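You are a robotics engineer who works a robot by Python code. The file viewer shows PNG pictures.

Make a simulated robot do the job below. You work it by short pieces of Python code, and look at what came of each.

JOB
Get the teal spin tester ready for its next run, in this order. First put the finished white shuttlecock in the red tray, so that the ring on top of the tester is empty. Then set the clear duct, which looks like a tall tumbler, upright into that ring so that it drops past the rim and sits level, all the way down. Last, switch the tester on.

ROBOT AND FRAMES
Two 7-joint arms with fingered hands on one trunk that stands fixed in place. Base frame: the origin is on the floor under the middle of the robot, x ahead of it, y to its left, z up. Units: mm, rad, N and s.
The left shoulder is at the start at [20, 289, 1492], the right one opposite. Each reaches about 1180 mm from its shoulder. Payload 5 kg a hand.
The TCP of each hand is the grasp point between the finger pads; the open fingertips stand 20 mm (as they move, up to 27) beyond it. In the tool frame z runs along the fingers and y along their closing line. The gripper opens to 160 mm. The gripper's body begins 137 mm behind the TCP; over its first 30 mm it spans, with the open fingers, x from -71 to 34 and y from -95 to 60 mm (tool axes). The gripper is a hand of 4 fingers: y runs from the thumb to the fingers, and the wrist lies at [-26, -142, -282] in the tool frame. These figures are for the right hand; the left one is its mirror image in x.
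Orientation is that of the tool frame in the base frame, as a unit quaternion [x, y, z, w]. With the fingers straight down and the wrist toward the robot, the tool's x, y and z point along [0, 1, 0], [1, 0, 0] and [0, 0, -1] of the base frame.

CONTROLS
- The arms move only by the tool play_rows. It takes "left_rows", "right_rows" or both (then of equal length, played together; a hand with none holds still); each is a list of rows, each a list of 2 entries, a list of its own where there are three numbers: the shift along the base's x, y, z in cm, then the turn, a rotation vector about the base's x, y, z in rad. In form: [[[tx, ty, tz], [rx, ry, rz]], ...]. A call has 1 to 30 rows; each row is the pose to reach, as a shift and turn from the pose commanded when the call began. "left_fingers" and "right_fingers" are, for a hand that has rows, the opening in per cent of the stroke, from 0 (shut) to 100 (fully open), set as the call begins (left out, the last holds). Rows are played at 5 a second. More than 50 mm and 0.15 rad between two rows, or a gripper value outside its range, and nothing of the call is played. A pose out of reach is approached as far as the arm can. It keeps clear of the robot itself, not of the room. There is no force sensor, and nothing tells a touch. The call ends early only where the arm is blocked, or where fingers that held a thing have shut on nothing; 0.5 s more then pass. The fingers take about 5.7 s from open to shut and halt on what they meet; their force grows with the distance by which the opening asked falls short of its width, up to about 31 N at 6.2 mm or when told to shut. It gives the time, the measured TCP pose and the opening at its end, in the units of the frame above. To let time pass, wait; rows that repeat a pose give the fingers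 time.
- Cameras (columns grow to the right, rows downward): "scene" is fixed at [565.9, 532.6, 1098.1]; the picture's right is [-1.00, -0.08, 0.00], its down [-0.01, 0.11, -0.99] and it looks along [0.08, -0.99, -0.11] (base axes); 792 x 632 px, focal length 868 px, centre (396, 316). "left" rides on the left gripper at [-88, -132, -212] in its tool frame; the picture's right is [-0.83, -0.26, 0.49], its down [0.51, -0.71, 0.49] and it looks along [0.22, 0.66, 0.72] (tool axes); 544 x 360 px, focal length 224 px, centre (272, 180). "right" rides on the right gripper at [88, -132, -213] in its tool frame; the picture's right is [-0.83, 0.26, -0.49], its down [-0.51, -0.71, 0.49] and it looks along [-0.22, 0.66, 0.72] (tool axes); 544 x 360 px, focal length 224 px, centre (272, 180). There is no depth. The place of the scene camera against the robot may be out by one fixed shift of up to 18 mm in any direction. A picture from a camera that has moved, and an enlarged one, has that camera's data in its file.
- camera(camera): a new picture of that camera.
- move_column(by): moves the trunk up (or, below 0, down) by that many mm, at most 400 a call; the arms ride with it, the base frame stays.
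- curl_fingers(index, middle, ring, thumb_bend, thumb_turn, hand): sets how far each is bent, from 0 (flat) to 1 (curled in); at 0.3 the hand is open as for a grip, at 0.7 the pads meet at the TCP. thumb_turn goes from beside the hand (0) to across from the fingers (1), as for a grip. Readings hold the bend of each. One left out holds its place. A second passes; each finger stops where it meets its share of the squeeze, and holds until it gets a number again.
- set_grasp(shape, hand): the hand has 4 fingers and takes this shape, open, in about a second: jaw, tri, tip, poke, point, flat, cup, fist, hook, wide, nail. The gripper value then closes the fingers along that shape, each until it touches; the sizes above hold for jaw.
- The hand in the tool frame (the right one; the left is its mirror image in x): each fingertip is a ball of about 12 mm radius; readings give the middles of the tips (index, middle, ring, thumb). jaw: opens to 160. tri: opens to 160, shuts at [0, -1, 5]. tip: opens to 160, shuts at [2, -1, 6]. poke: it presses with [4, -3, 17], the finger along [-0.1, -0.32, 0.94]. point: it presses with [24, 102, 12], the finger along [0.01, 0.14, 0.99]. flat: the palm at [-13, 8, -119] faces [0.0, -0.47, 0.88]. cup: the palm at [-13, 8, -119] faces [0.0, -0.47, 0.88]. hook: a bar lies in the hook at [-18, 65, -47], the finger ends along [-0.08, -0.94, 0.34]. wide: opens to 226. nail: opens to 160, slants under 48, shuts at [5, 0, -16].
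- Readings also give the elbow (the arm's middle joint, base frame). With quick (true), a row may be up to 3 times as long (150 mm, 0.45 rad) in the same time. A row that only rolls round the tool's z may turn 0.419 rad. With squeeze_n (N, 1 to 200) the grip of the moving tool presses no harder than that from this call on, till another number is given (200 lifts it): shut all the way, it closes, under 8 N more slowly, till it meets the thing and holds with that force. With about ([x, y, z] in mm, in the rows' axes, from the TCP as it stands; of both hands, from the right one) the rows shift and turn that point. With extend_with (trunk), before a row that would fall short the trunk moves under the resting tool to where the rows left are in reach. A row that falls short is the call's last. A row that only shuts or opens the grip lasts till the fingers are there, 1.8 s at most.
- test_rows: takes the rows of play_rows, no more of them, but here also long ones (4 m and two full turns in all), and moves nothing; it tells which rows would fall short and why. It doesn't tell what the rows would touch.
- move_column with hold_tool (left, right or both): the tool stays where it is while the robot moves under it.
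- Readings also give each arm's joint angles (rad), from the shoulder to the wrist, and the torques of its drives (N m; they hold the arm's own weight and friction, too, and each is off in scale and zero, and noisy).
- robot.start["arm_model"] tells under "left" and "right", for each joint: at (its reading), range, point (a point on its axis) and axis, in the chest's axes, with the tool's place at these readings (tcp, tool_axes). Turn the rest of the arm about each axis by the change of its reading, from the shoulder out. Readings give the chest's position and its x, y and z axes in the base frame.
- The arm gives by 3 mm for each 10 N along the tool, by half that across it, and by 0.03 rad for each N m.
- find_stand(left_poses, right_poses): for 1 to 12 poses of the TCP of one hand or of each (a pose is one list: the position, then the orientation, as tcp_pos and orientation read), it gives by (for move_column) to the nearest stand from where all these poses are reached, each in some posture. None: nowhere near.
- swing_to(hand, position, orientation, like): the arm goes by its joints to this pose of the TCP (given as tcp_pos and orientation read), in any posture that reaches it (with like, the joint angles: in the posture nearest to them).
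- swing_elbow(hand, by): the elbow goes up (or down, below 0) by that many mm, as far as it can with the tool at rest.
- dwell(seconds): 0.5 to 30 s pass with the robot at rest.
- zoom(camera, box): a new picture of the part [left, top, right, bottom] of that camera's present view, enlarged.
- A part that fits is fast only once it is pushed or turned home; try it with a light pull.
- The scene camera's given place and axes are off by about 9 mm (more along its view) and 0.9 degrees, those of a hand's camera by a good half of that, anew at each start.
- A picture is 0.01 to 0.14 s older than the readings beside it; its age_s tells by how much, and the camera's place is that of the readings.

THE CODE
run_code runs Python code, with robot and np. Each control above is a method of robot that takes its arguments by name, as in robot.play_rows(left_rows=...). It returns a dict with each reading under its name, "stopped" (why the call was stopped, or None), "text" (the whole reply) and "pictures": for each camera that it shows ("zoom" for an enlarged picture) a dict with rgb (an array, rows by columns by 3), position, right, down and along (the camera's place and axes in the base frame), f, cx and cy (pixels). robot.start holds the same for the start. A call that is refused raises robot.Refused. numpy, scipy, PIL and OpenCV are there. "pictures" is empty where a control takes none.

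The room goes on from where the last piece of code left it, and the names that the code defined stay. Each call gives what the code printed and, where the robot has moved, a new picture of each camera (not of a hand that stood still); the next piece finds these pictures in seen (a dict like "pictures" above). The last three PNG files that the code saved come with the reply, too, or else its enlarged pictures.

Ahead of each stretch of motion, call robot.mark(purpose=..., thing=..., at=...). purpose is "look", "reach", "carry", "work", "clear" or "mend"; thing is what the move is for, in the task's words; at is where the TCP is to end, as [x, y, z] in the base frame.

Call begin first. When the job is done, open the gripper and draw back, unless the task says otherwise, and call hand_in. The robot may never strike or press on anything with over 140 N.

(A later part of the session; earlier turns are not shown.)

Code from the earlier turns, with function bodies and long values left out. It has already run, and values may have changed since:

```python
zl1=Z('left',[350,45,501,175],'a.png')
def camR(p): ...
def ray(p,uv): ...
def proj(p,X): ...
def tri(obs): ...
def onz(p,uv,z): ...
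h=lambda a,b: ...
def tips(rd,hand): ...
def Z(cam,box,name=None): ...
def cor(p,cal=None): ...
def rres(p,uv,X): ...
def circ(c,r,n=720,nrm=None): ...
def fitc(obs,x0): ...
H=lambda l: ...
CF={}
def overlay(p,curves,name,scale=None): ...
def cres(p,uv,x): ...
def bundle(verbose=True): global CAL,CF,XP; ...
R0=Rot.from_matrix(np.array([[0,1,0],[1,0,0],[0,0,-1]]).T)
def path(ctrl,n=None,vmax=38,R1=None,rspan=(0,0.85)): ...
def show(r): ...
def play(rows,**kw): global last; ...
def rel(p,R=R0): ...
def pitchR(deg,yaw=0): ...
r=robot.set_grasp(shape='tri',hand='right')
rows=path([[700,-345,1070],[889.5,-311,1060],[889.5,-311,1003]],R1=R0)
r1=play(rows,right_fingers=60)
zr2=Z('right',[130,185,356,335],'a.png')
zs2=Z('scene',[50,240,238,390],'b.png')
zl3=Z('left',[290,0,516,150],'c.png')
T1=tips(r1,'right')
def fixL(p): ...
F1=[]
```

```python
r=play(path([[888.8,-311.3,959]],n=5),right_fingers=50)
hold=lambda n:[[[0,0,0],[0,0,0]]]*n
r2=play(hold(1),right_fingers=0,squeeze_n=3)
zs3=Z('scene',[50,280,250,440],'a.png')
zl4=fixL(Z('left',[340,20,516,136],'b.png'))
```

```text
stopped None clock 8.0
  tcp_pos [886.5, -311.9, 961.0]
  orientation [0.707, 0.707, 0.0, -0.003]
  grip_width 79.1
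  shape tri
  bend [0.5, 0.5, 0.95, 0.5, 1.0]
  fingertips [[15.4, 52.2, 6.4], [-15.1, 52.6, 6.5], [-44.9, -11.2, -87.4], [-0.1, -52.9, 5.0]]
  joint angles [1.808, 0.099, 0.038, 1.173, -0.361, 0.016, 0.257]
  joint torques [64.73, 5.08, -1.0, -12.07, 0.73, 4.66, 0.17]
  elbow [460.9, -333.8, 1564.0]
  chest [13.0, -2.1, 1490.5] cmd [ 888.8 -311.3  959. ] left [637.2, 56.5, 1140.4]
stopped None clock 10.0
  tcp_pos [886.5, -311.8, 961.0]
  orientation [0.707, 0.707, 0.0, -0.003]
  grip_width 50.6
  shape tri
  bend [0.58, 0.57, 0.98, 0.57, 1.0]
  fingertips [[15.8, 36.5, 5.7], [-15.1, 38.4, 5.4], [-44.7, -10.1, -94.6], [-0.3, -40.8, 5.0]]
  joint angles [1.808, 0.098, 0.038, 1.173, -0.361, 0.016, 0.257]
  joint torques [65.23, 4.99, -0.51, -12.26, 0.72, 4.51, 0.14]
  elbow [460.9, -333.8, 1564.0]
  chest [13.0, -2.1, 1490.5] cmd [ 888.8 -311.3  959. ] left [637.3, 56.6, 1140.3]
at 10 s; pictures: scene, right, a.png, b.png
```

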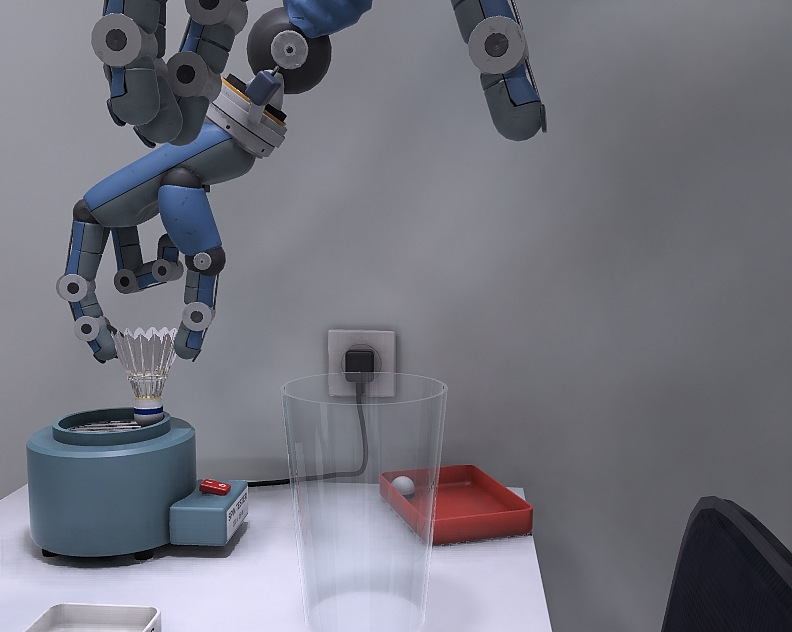

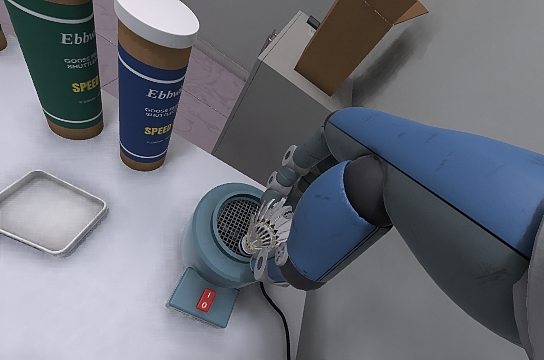

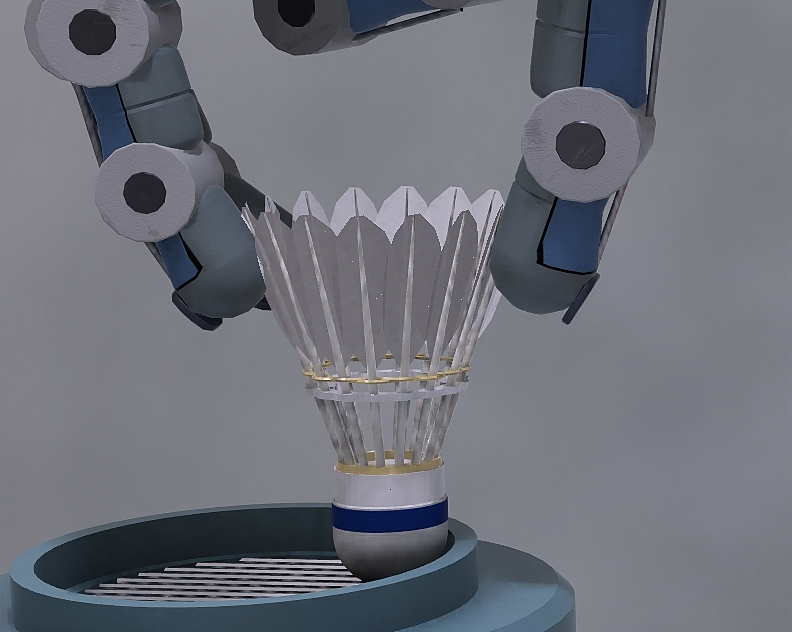

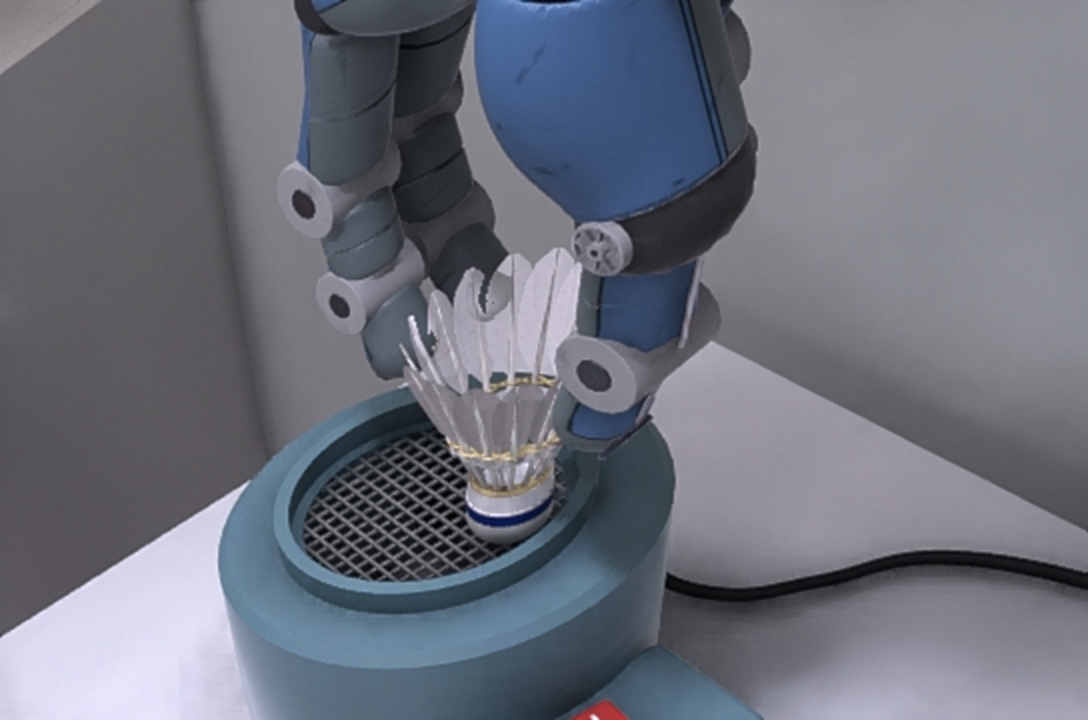

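```python
robot.mark(purpose='carry',thing='white shuttlecock to the red tray',at=[582,-394,851])
rows=path([[888.8,-311.3,1012],[750,-348,1005],[582,-394,965],[582,-394,868]],vmax=34)
r3=play(rows)
zs4=Z('scene',[360,390,570,558],'a.png')
zr3=Z('right',[150,170,376,320],'b.png')
```

```text
stopped None clock 15.1
  tcp_pos [580.4, -395.4, 868.4]
  orientation [0.707, 0.707, 0.0, -0.001]
  grip_width 51.6
  shape tri
  bend [0.58, 0.57, 0.98, 0.56, 1.0]
  fingertips [[15.8, 36.5, 5.7], [-15.1, 38.4, 5.4], [-44.7, -10.1, -94.6], [-0.3, -40.8, 5.0]]
  joint angles [1.819, 0.154, -0.187, 1.941, -0.321, 0.808, 0.159]
  joint torques [48.36, 4.41, -4.34, 1.23, 0.94, 4.82, 0.17]
  elbow [457.5, -363.6, 1567.9]
  chest [10.6, -3.8, 1490.0] cmd [ 582. -394.  868.] left [637.2, 56.5, 1140.3]
at 15 s; pictures: scene, right, a.png, b.png
```

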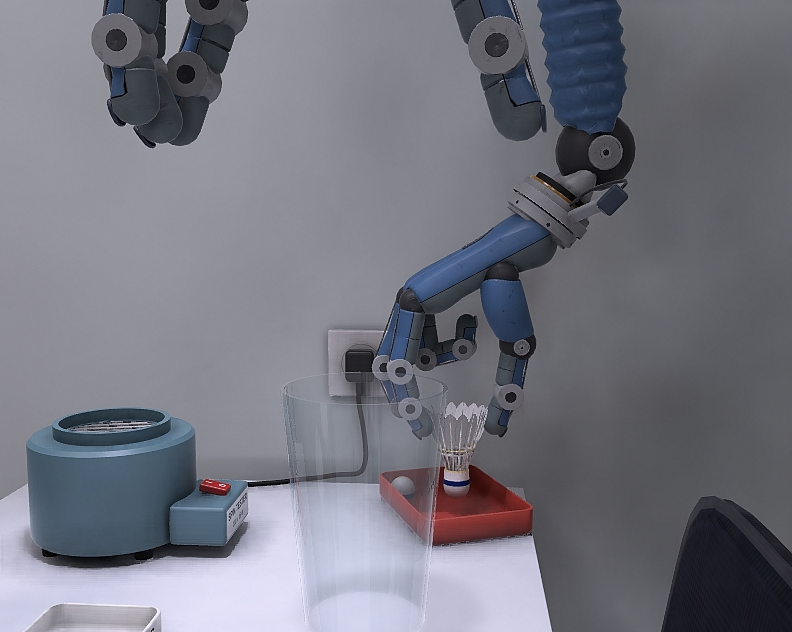

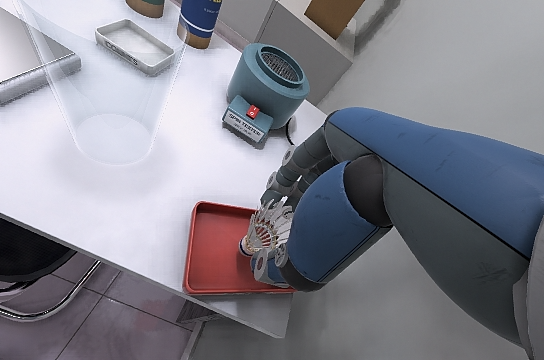

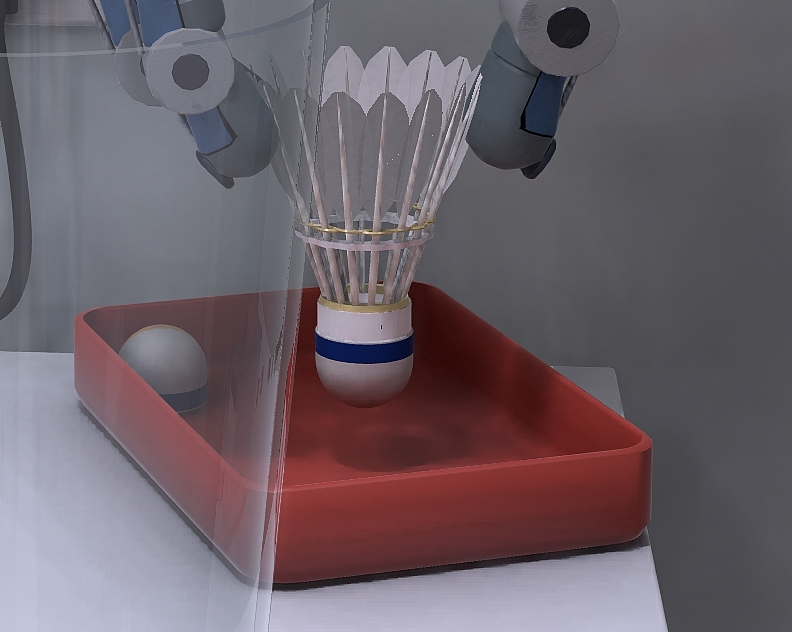

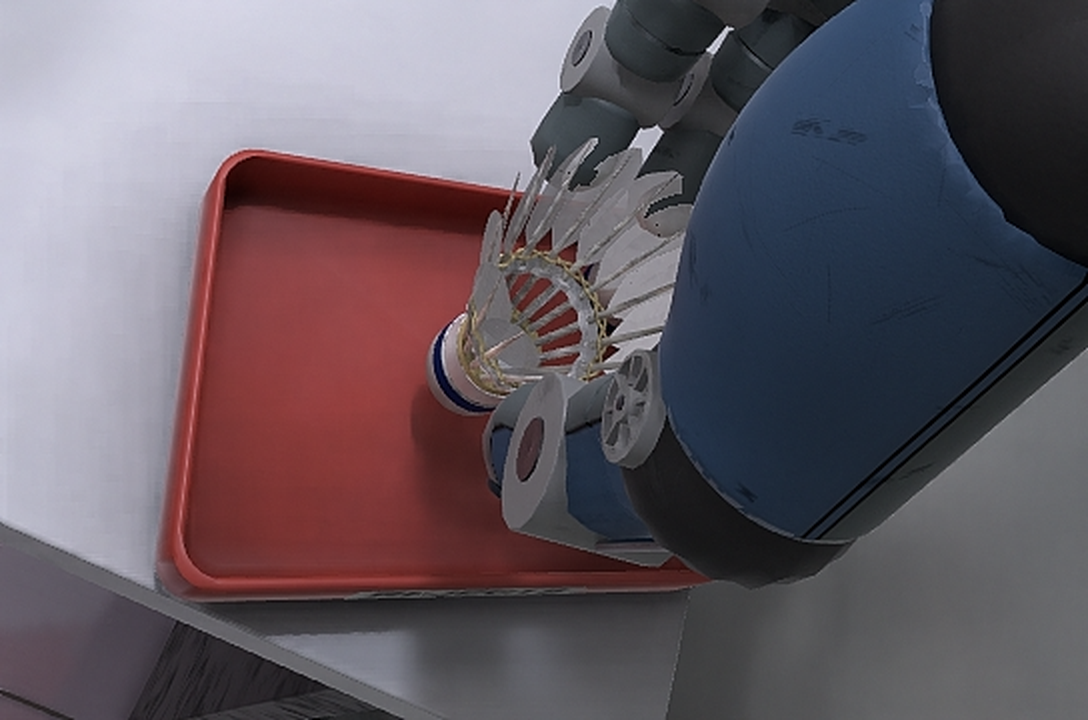

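```python
def ony(p,uv,y):
    o,d=ray(p,uv);return o+d*(y-o[1])/d[1]
print('cork centre',ony(cor(zs4),(364,361),-394).round(1),tri([(cor(zs4),(364,361)),(cor(zr3),h(470,372))]))
print('reject base front',ony(cor(zs4),(166,413),-442.6+13).round(1))
zs_r=Z('scene',[45,375,177,480],'a.png')
zl_r=fixL(Z('left',[368,72,459,132],'b.png'))
zr_r=Z('right',[185,38,351,148],'c.png')
```

```text
cork centre [ 580.1 -394.   792.8] (array([ 578.78721249, -392.7738614 ,  792.50778638]), [1.4, 1.4])
reject base front [ 639.7 -429.6  763.8]
at 15 s; pictures: a.png, b.png, c.png
```

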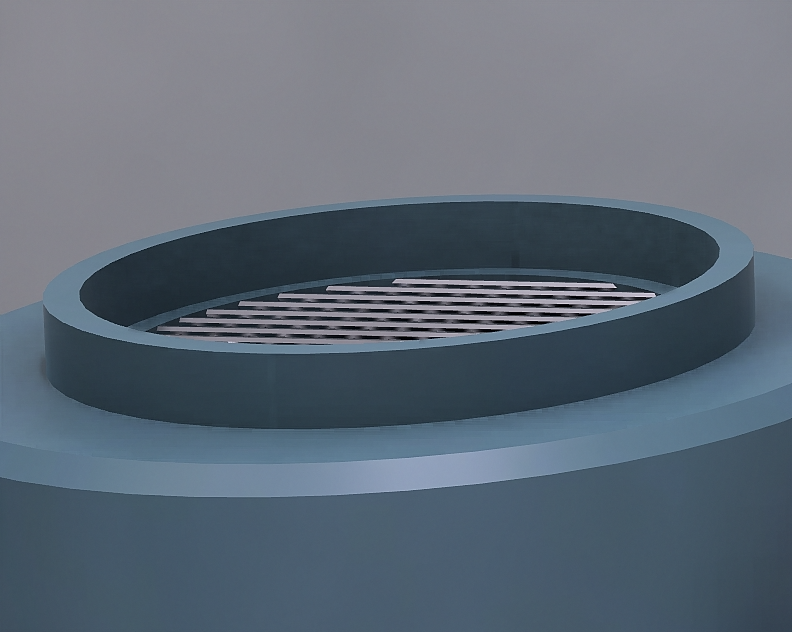

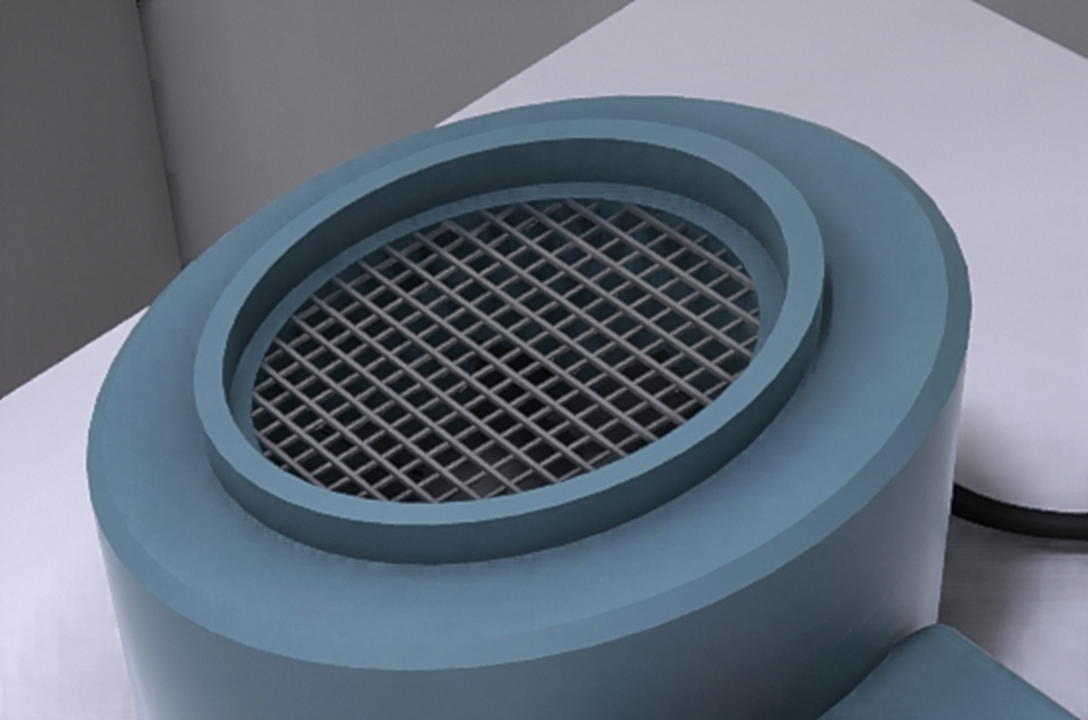

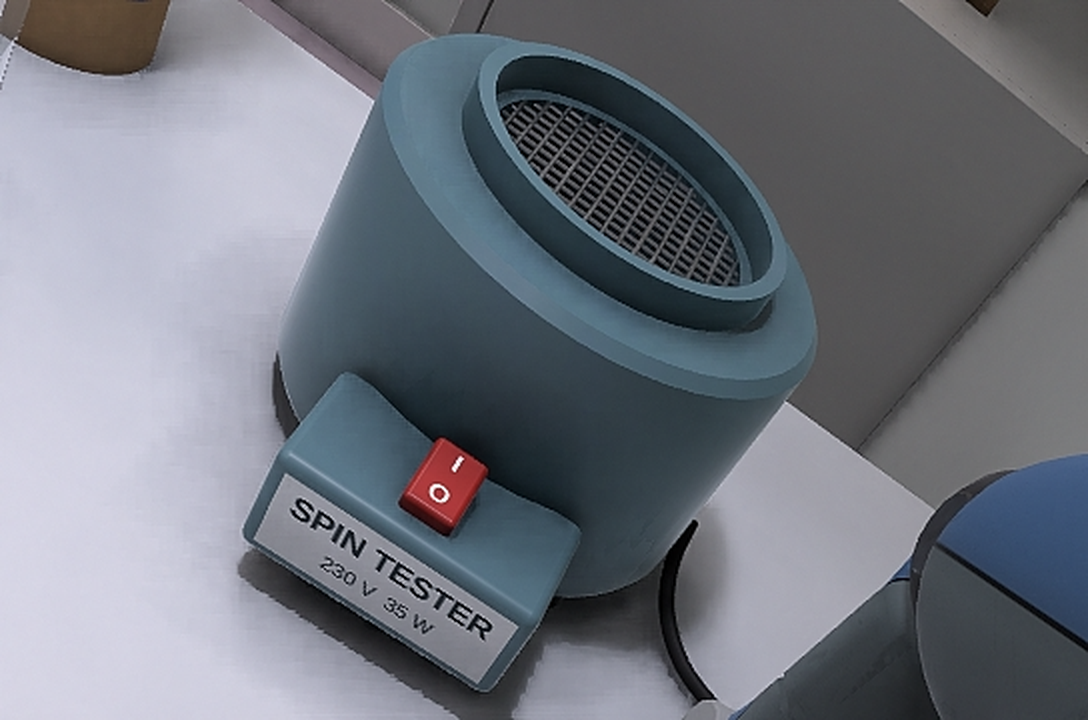

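```python
r=play(path([[582,-394,852.8]],n=3))
robot.mark(purpose='clear',thing='white shuttlecock',at=[582,-394,853])
r=play(hold(1),right_fingers=55)
zs5=Z('scene',[360,390,570,558],'a.png')
```

```text
stopped None clock 16.1
  tcp_pos [580.4, -394.4, 854.8]
  orientation [0.707, 0.707, 0.0, -0.001]
  grip_width 51.6
  shape tri
  bend [0.58, 0.57, 0.98, 0.56, 1.0]
  fingertips [[15.8, 36.5, 5.7], [-15.1, 38.4, 5.4], [-44.7, -10.1, -94.6], [-0.3, -40.8, 5.0]]
  joint angles [1.785, 0.155, -0.18, 1.913, -0.316, 0.812, 0.157]
  joint torques [48.16, 4.07, -4.15, 0.64, 0.88, 4.71, 0.14]
  elbow [457.0, -364.2, 1554.0]
  chest [10.7, -3.9, 1490.0] cmd [ 582.  -394.   852.8] left [637.2, 56.5, 1140.2]
stopped None clock 17.5
  tcp_pos [580.5, -394.3, 855.0]
  orientation [0.707, 0.707, 0.0, 0.0]
  grip_width 87.0
  shape tri
  bend [0.48, 0.48, 0.95, 0.48, 1.0]
  fingertips [[16.1, 54.7, 5.8], [-15.3, 55.9, 7.7], [-44.9, -11.3, -87.3], [0.6, -58.1, 5.0]]
  joint angles [1.785, 0.155, -0.18, 1.913, -0.316, 0.813, 0.157]
  joint torques [48.46, 4.61, -4.38, 1.11, 0.78, 4.59, 0.16]
  elbow [457.9, -362.6, 1550.1]
  chest [10.6, -3.8, 1490.0] cmd [ 582.  -394.   852.8] left [637.2, 56.5, 1140.2]
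at 18 s; pictures: scene, right, a.png
```

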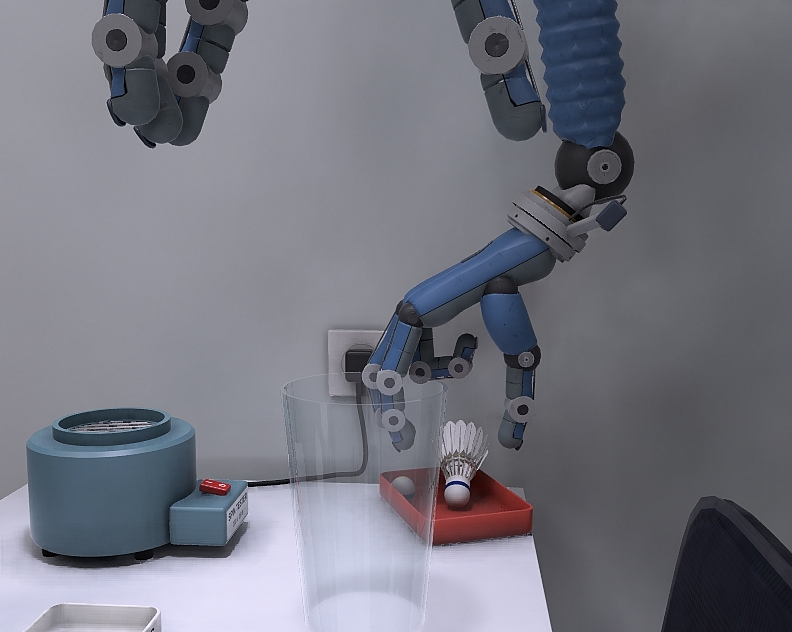

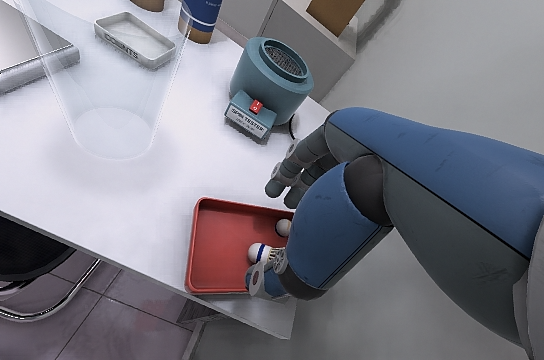

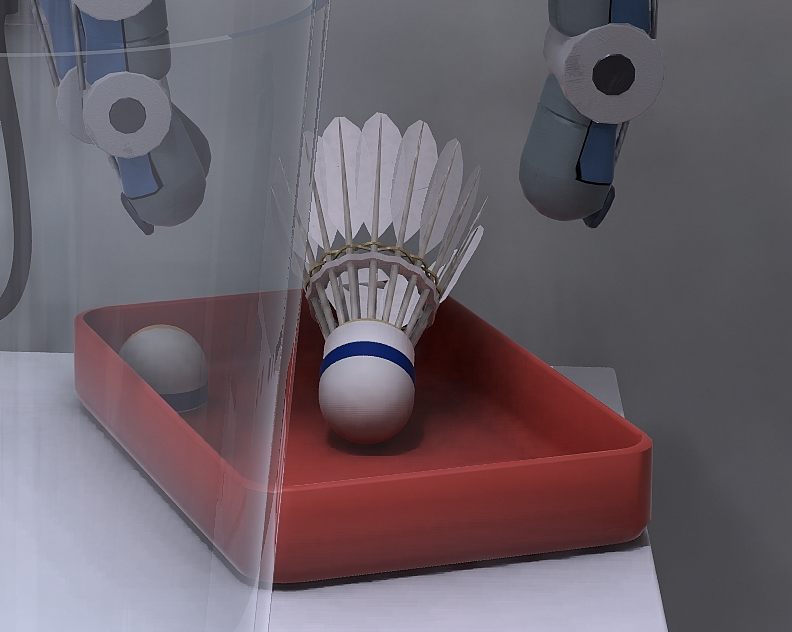

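```python
robot.mark(purpose='reach',thing='clear duct',at=[651,-150,945])
r4=play(path([[582,-394,1010],[651.5,-150,1025],[651.5,-150,982]],vmax=36),right_fingers=100)
zs6=Z('scene',[235,270,585,550],'a.png')
zl6=fixL(Z('left',[340,120,544,270],'b.png'))
zr6=Z('right',[110,140,442,360],'c.png')
T4=tips(r4,'right');print(T4.round(1))
for p in (zs6,zl6,zr6):
    s=1 if p['cam']=='scene' else 2
    print(p['cam'],(proj(cor(p),T4)*s).round().tolist())
```

```text
stopped None clock 21.3
  tcp_pos [650.9, -148.7, 984.1]
  orientation [0.707, 0.707, -0.001, 0.001]
  grip_width 152.4
  shape tri
  bend [0.31, 0.3, 0.95, 0.33, 0.97]
  fingertips [[14.8, 89.2, 6.7], [-14.9, 93.3, 5.7], [-44.9, -11.3, -87.3], [0.3, -93.7, 3.2]]
  joint angles [2.086, -0.223, 0.101, 1.953, 0.264, 0.534, -0.023]
  joint torques [50.19, 10.78, -2.85, -3.91, 0.53, 4.76, 0.11]
  elbow [414.4, -189.1, 1676.8]
  chest [11.1, 0.3, 1490.5] cmd [ 651.5 -150.   982. ] left [637.5, 57.1, 1139.8]
[[ 740.1 -133.9  977.4]
 [ 744.2 -163.6  978.4]
 [ 639.6 -193.4 1071.5]
 [ 557.2 -148.4  980.9]]
scene [[30.0, 190.0], [39.0, 174.0], [337.0, -88.0], [564.0, 180.0]]
left [[324.0, 192.0], [392.0, 142.0], [753.0, 118.0], [787.0, 609.0]]
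right [[561.0, 106.0], [619.0, 133.0], [829.0, 290.0], [455.0, 576.0]]
at 23 s; pictures: scene, right, a.png, b.png, c.png
```

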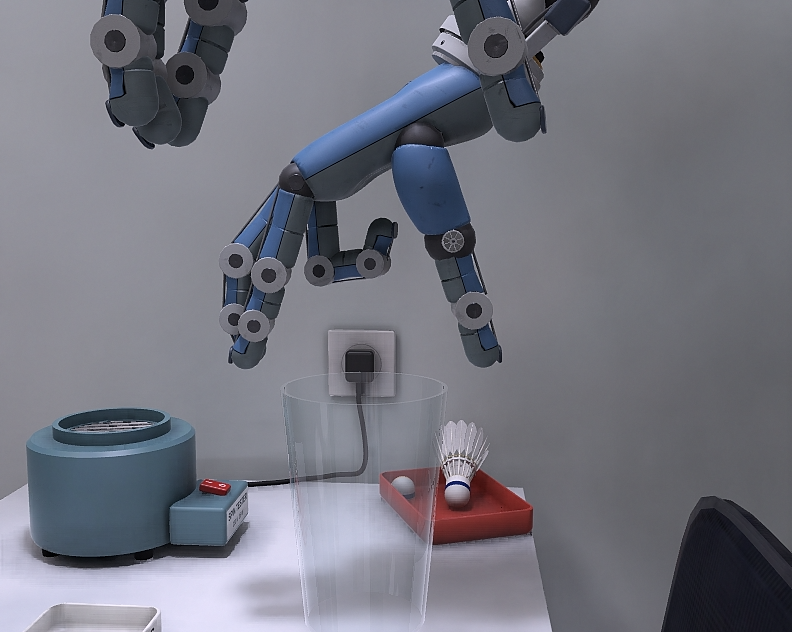

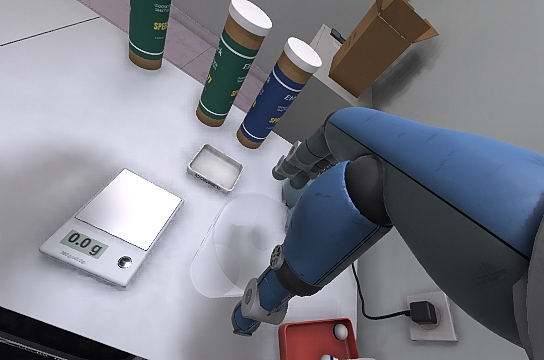

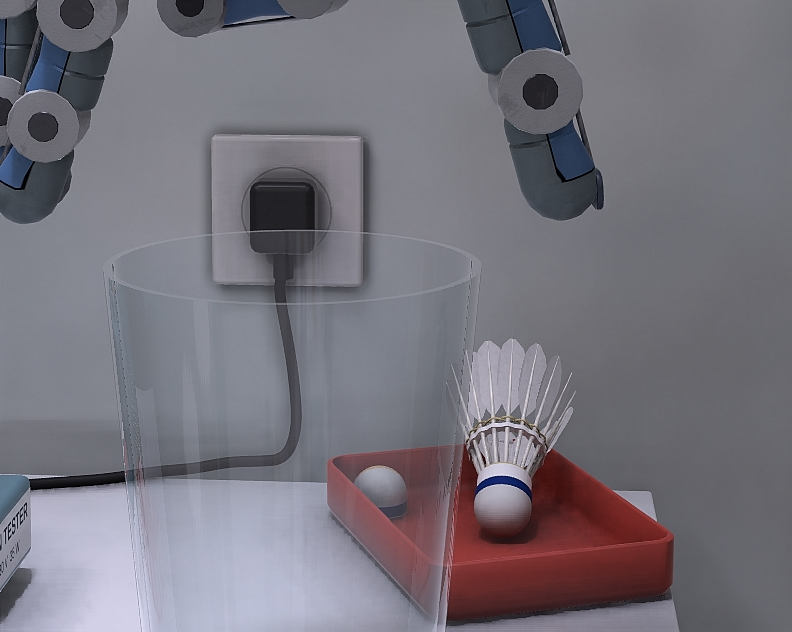

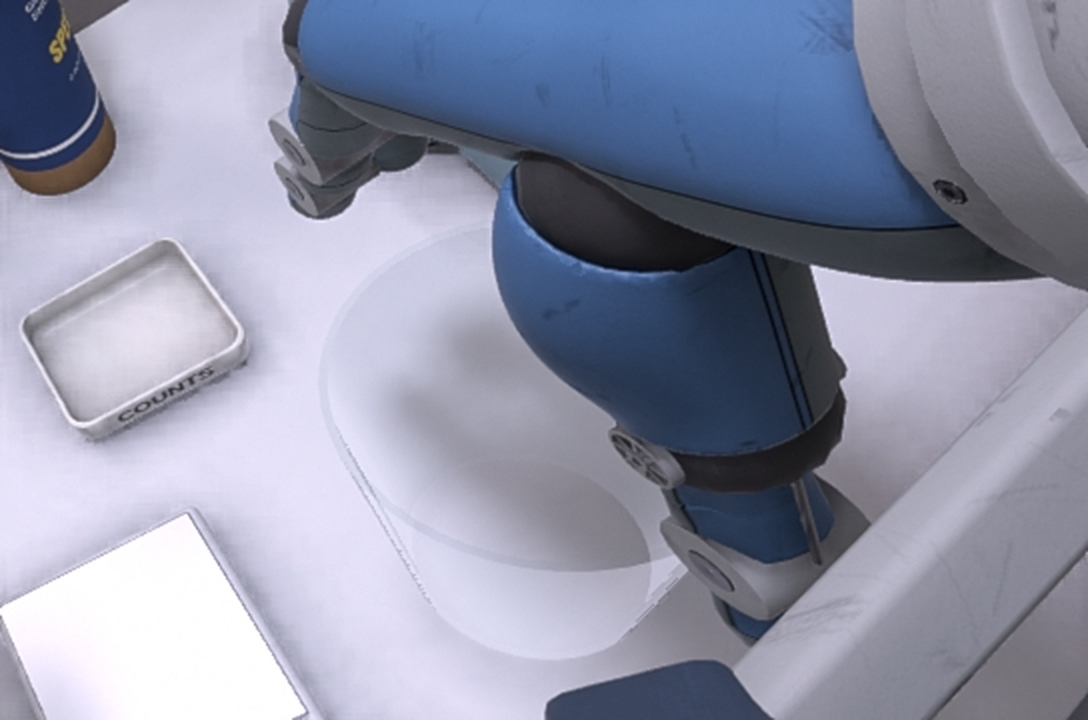

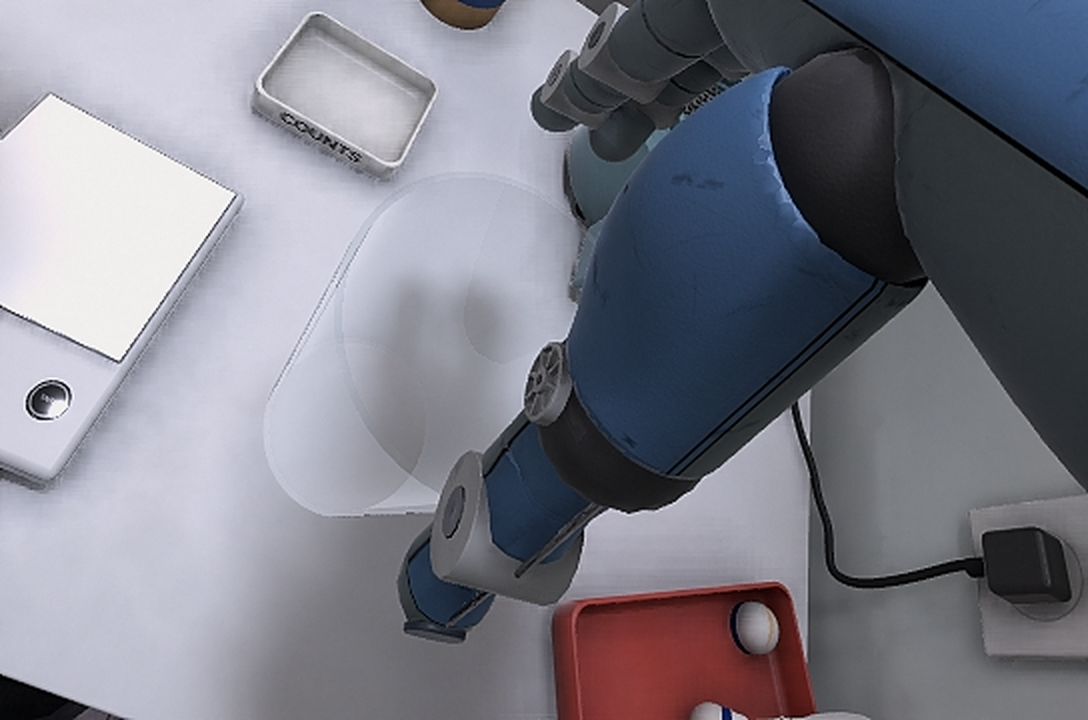

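```python
r=play(path([[650.8,-150.5,941]],n=5))
r5=play(hold(1),right_fingers=0,squeeze_n=10)
zs7=Z('scene',[170,330,550,632],'a.png')
zl7=fixL(Z('left',[340,130,544,270],'b.png'))
zr7=Z('right',[130,150,402,330],'c.png')
```

```text
stopped None clock 26.9
  tcp_pos [648.5, -149.8, 942.6]
  orientation [0.707, 0.707, -0.001, 0.0]
  grip_width 152.4
  shape tri
  bend [0.31, 0.3, 0.95, 0.33, 0.97]
  fingertips [[14.8, 89.2, 6.7], [-14.9, 93.3, 5.7], [-44.9, -11.3, -87.3], [0.3, -93.7, 3.2]]
  joint angles [1.99, -0.22, 0.089, 1.902, 0.253, 0.576, -0.021]
  joint torques [50.61, 9.57, -2.86, -3.37, 0.63, 4.79, 0.2]
  elbow [434.7, -190.3, 1638.3]
  chest [11.2, 0.5, 1490.5] cmd [ 650.8 -150.5  941. ] left [637.0, 56.6, 1140.6]
stopped None clock 29.7
  tcp_pos [648.4, -149.8, 942.4]
  orientation [0.707, 0.707, -0.001, 0.0]
  grip_width 137.2
  shape tri
  bend [0.33, 0.4, 0.99, 0.36, 0.98]
  fingertips [[14.9, 83.2, 8.2], [-15.9, 70.8, 6.3], [-45.7, -10.3, -97.5], [0.5, -78.1, 6.1]]
  joint angles [1.99, -0.22, 0.089, 1.902, 0.255, 0.576, -0.021]
  joint torques [51.36, 9.91, -2.88, -2.94, 0.49, 4.96, 0.16]
  elbow [430.5, -188.4, 1636.6]
  chest [11.1, 0.5, 1490.5] cmd [ 650.8 -150.5  941. ] left [637.2, 56.6, 1140.5]
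at 30 s; pictures: scene, right, a.png, b.png, c.png
```

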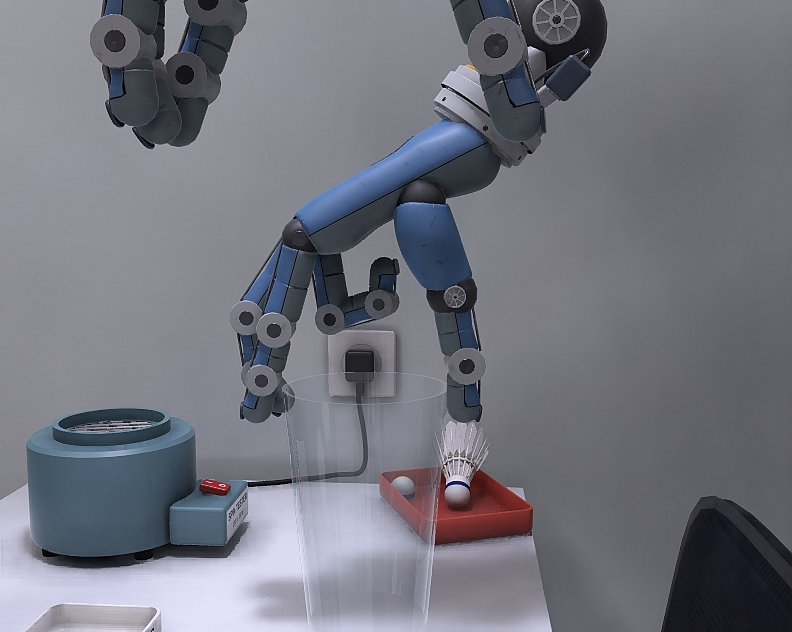

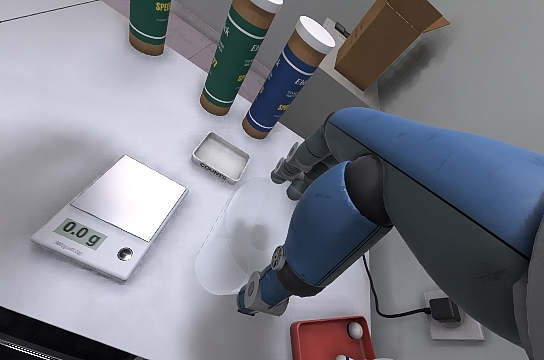

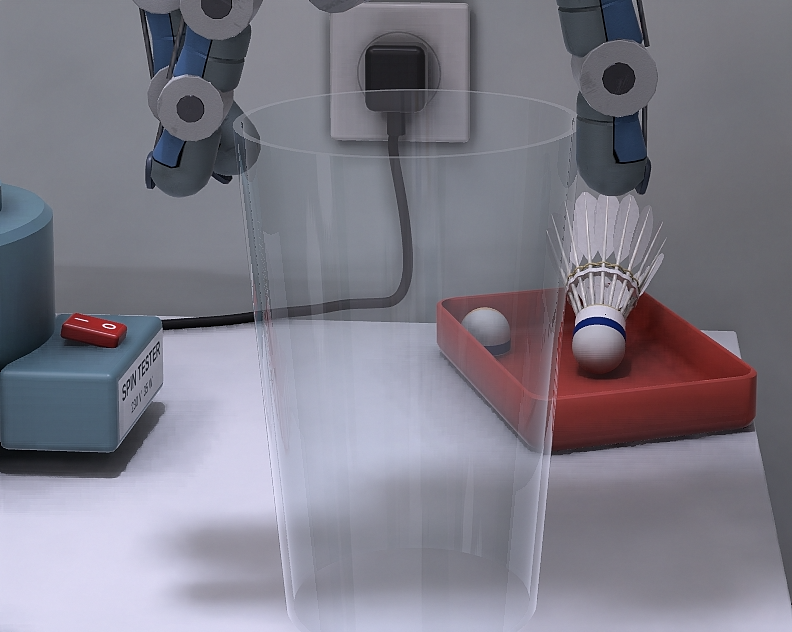

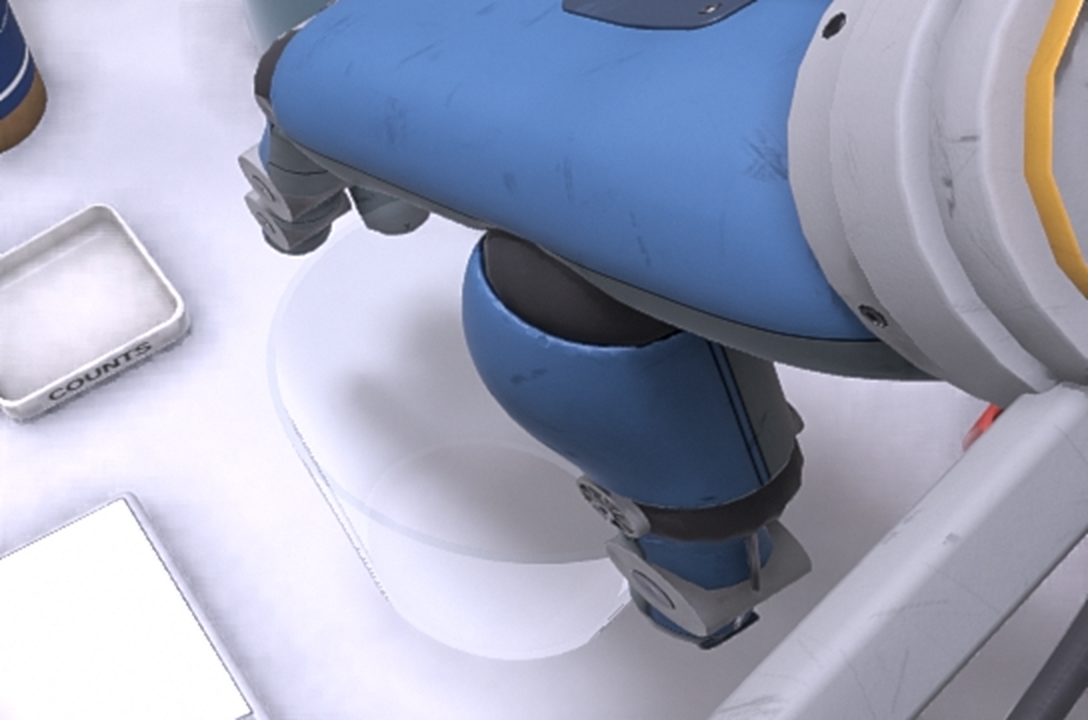

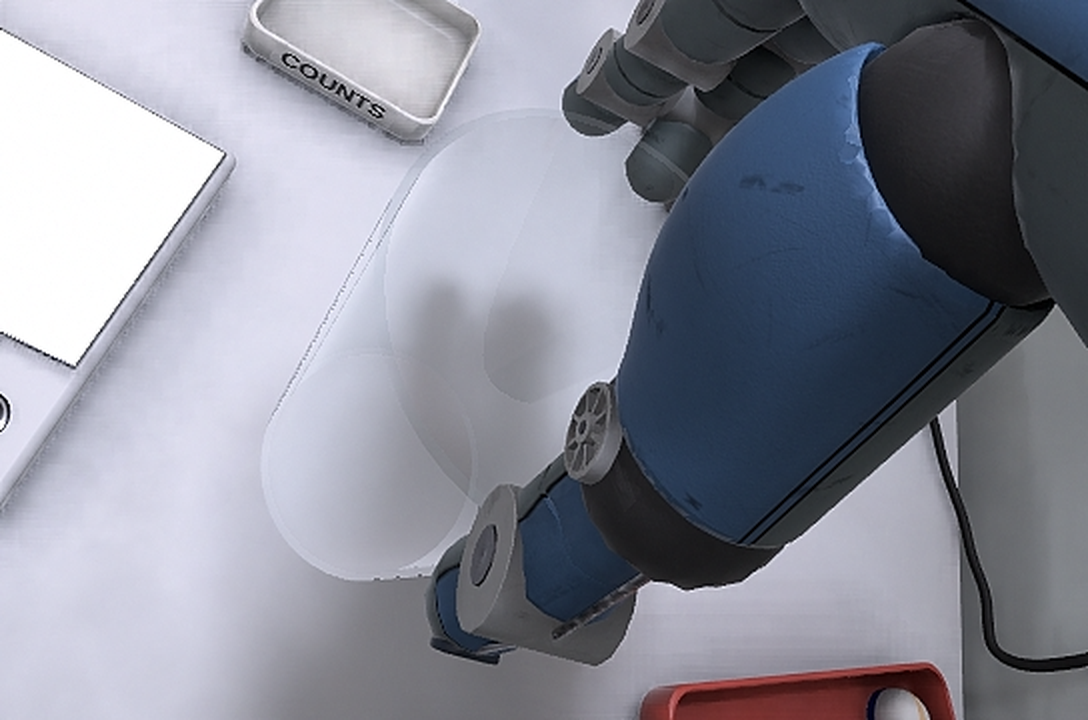

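```python
za=Z('scene',[215,340,347,445],'a.png')
zb=Z('scene',[390,335,522,440],'b.png')
zc=Z('right',[240,150,331,210],'c.png')
```

```text
at 30 s; pictures: a.png, b.png, c.png
```

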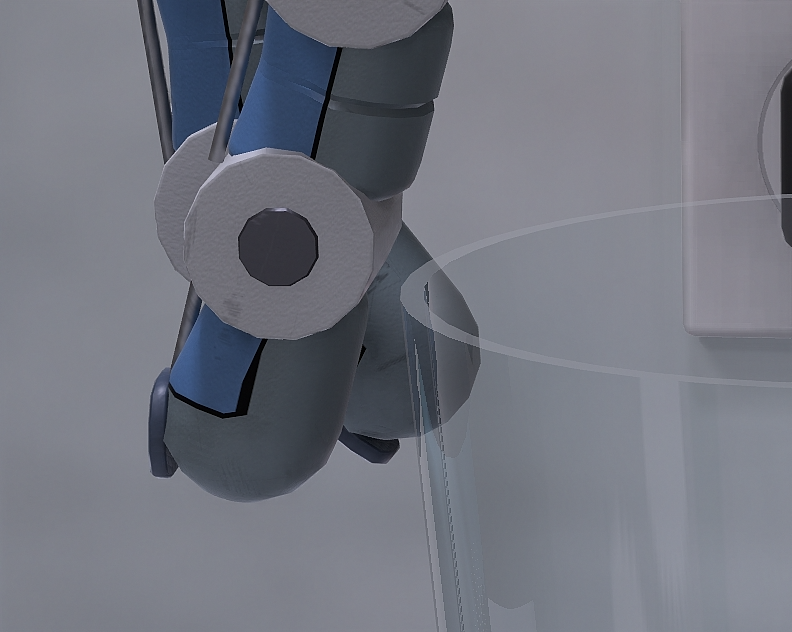

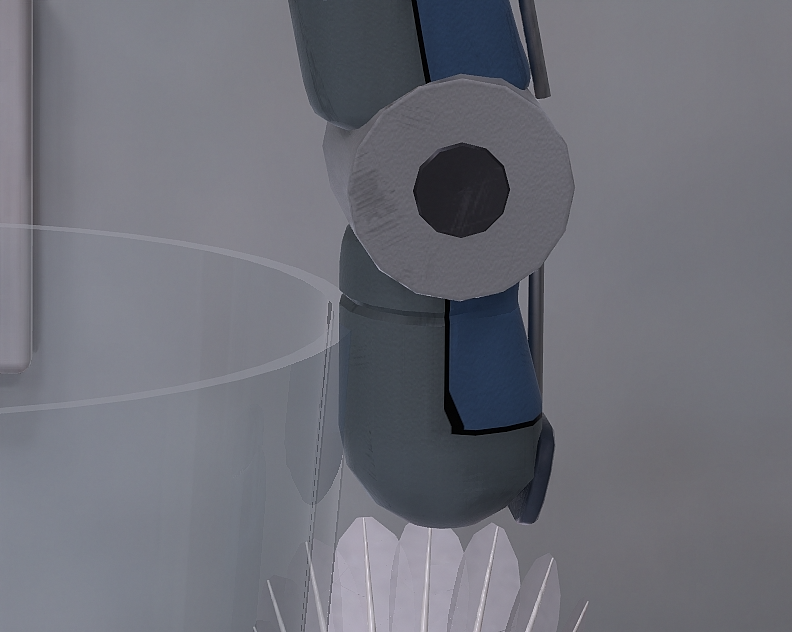

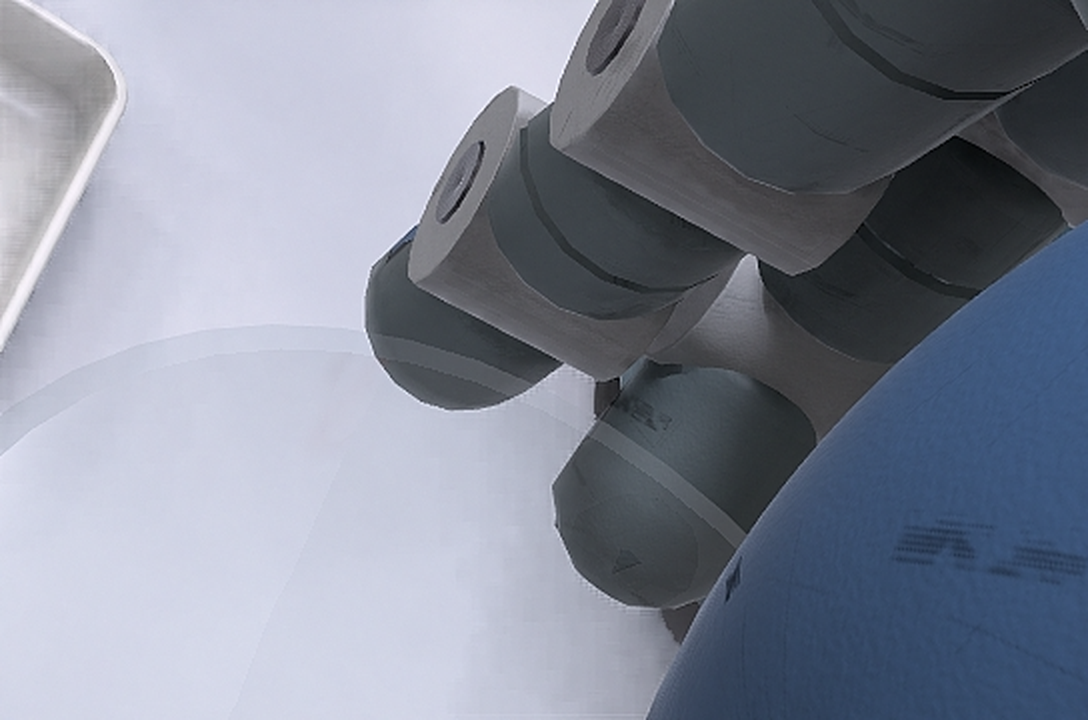

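```python
robot.mark(purpose='carry',thing='clear duct into the ring',at=[921,-301,1051])
r6=play(path([[650.8,-150.5,961]],n=4))
zs8=Z('scene',[170,330,550,632],'a.png')
za2=Z('scene',[215,315,347,420],'b.png')
zr8=Z('right',[130,150,402,330],'c.png')
```

```text
stopped None clock 31.2
  tcp_pos [649.5, -148.7, 963.5]
  orientation [0.707, 0.707, -0.001, 0.0]
  grip_width 137.8
  shape tri
  bend [0.33, 0.4, 1.0, 0.35, 0.98]
  fingertips [[14.9, 83.2, 8.2], [-15.4, 71.3, 6.9], [-45.5, -6.7, -102.6], [0.5, -78.1, 6.1]]
  joint angles [2.039, -0.22, 0.096, 1.93, 0.257, 0.559, -0.021]
  joint torques [52.79, 10.78, -2.73, -3.2, 0.46, 5.22, 0.18]
  elbow [426.6, -186.0, 1659.2]
  chest [11.5, 0.5, 1490.5] cmd [ 650.8 -150.5  961. ] left [637.3, 56.6, 1140.4]
at 31 s; pictures: scene, right, a.png, b.png, c.png
```

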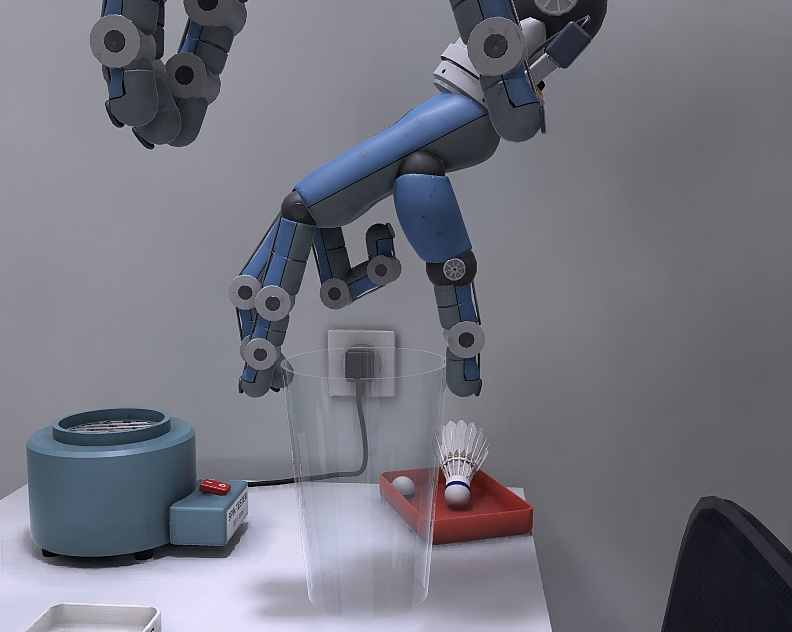

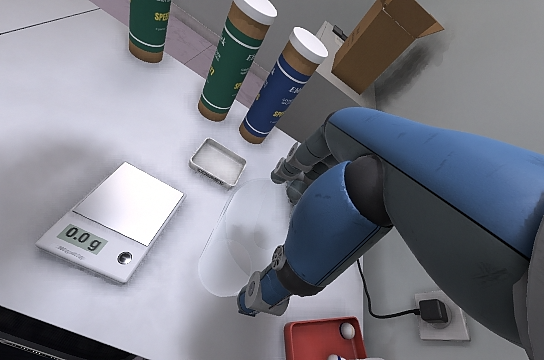

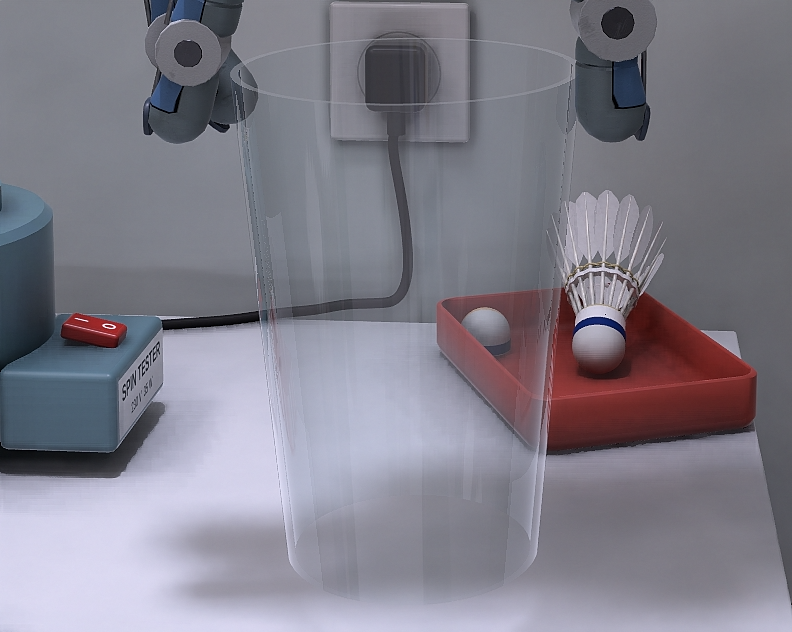

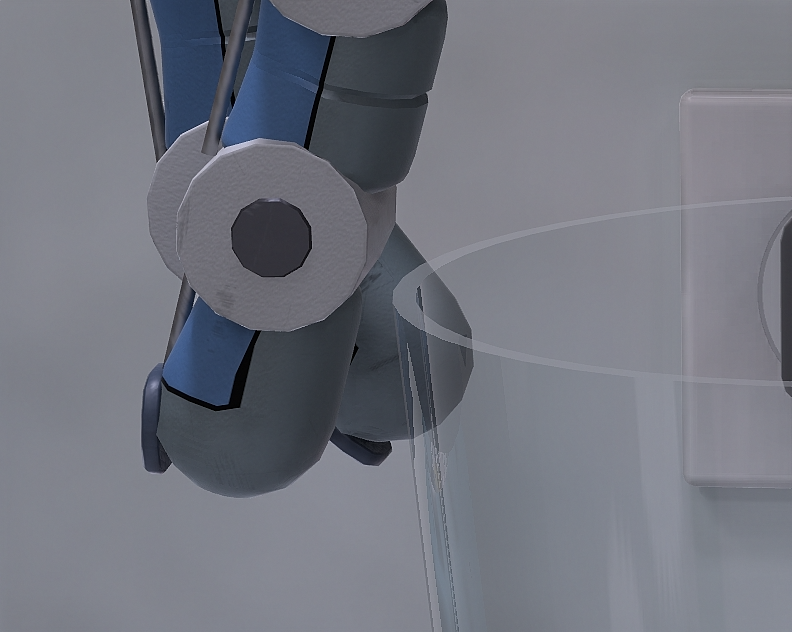

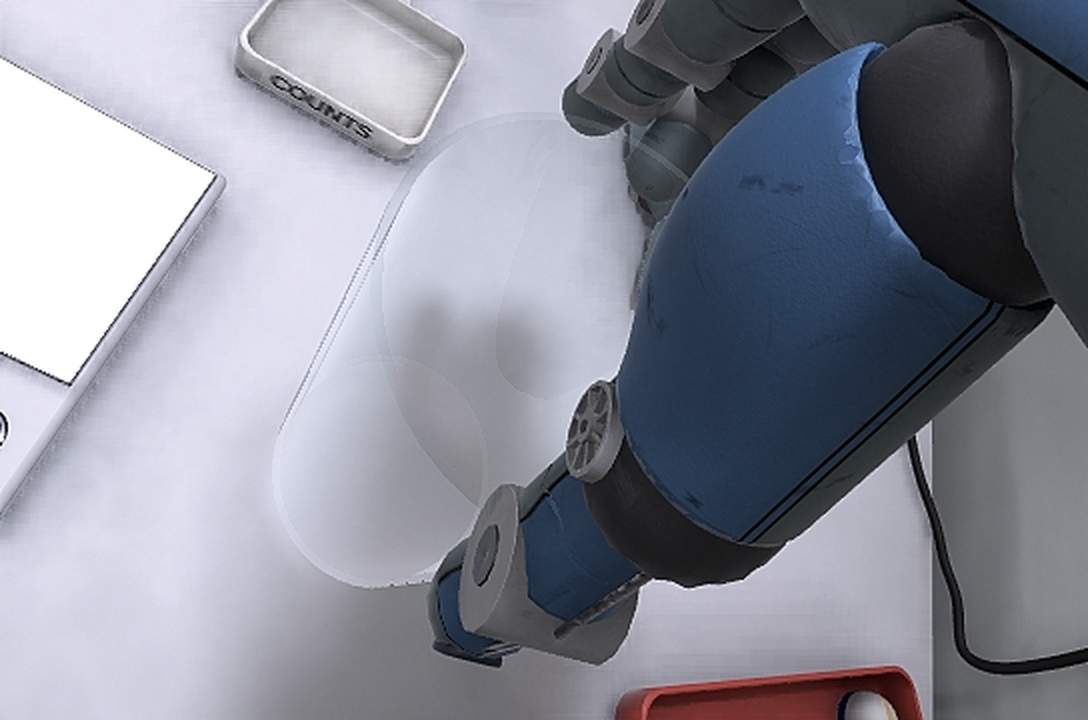

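```python
r7=robot.curl_fingers(index=0.42,hand='right');show(r7)
zs9=Z('scene',[170,330,550,632],'a.png')
za3=Z('scene',[215,315,347,420],'b.png')
zr9=Z('right',[130,150,402,330],'c.png')
```

```text
stopped None clock 32.1
  tcp_pos [649.5, -148.7, 963.5]
  orientation [0.707, 0.707, -0.001, 0.0]
  grip_width 151.8
  shape fingers
  bend [0.32, 0.4, 1.0, 0.37, 0.99]
  fingertips [[11.6, 88.9, 6.0], [-15.4, 71.3, 6.9], [-45.5, -6.7, -102.6], [-0.2, -77.8, 4.9]]
  joint angles [2.039, -0.22, 0.096, 1.93, 0.257, 0.559, -0.021]
  joint torques [51.82, 10.48, -2.78, -3.54, 0.52, 5.23, 0.19]
  elbow [426.6, -186.0, 1659.2]
  chest [11.4, 0.4, 1490.5] cmd [ 650.8 -150.5  961. ] left [637.2, 56.5, 1140.5]
at 32 s; pictures: scene, right, a.png, b.png, c.png
```

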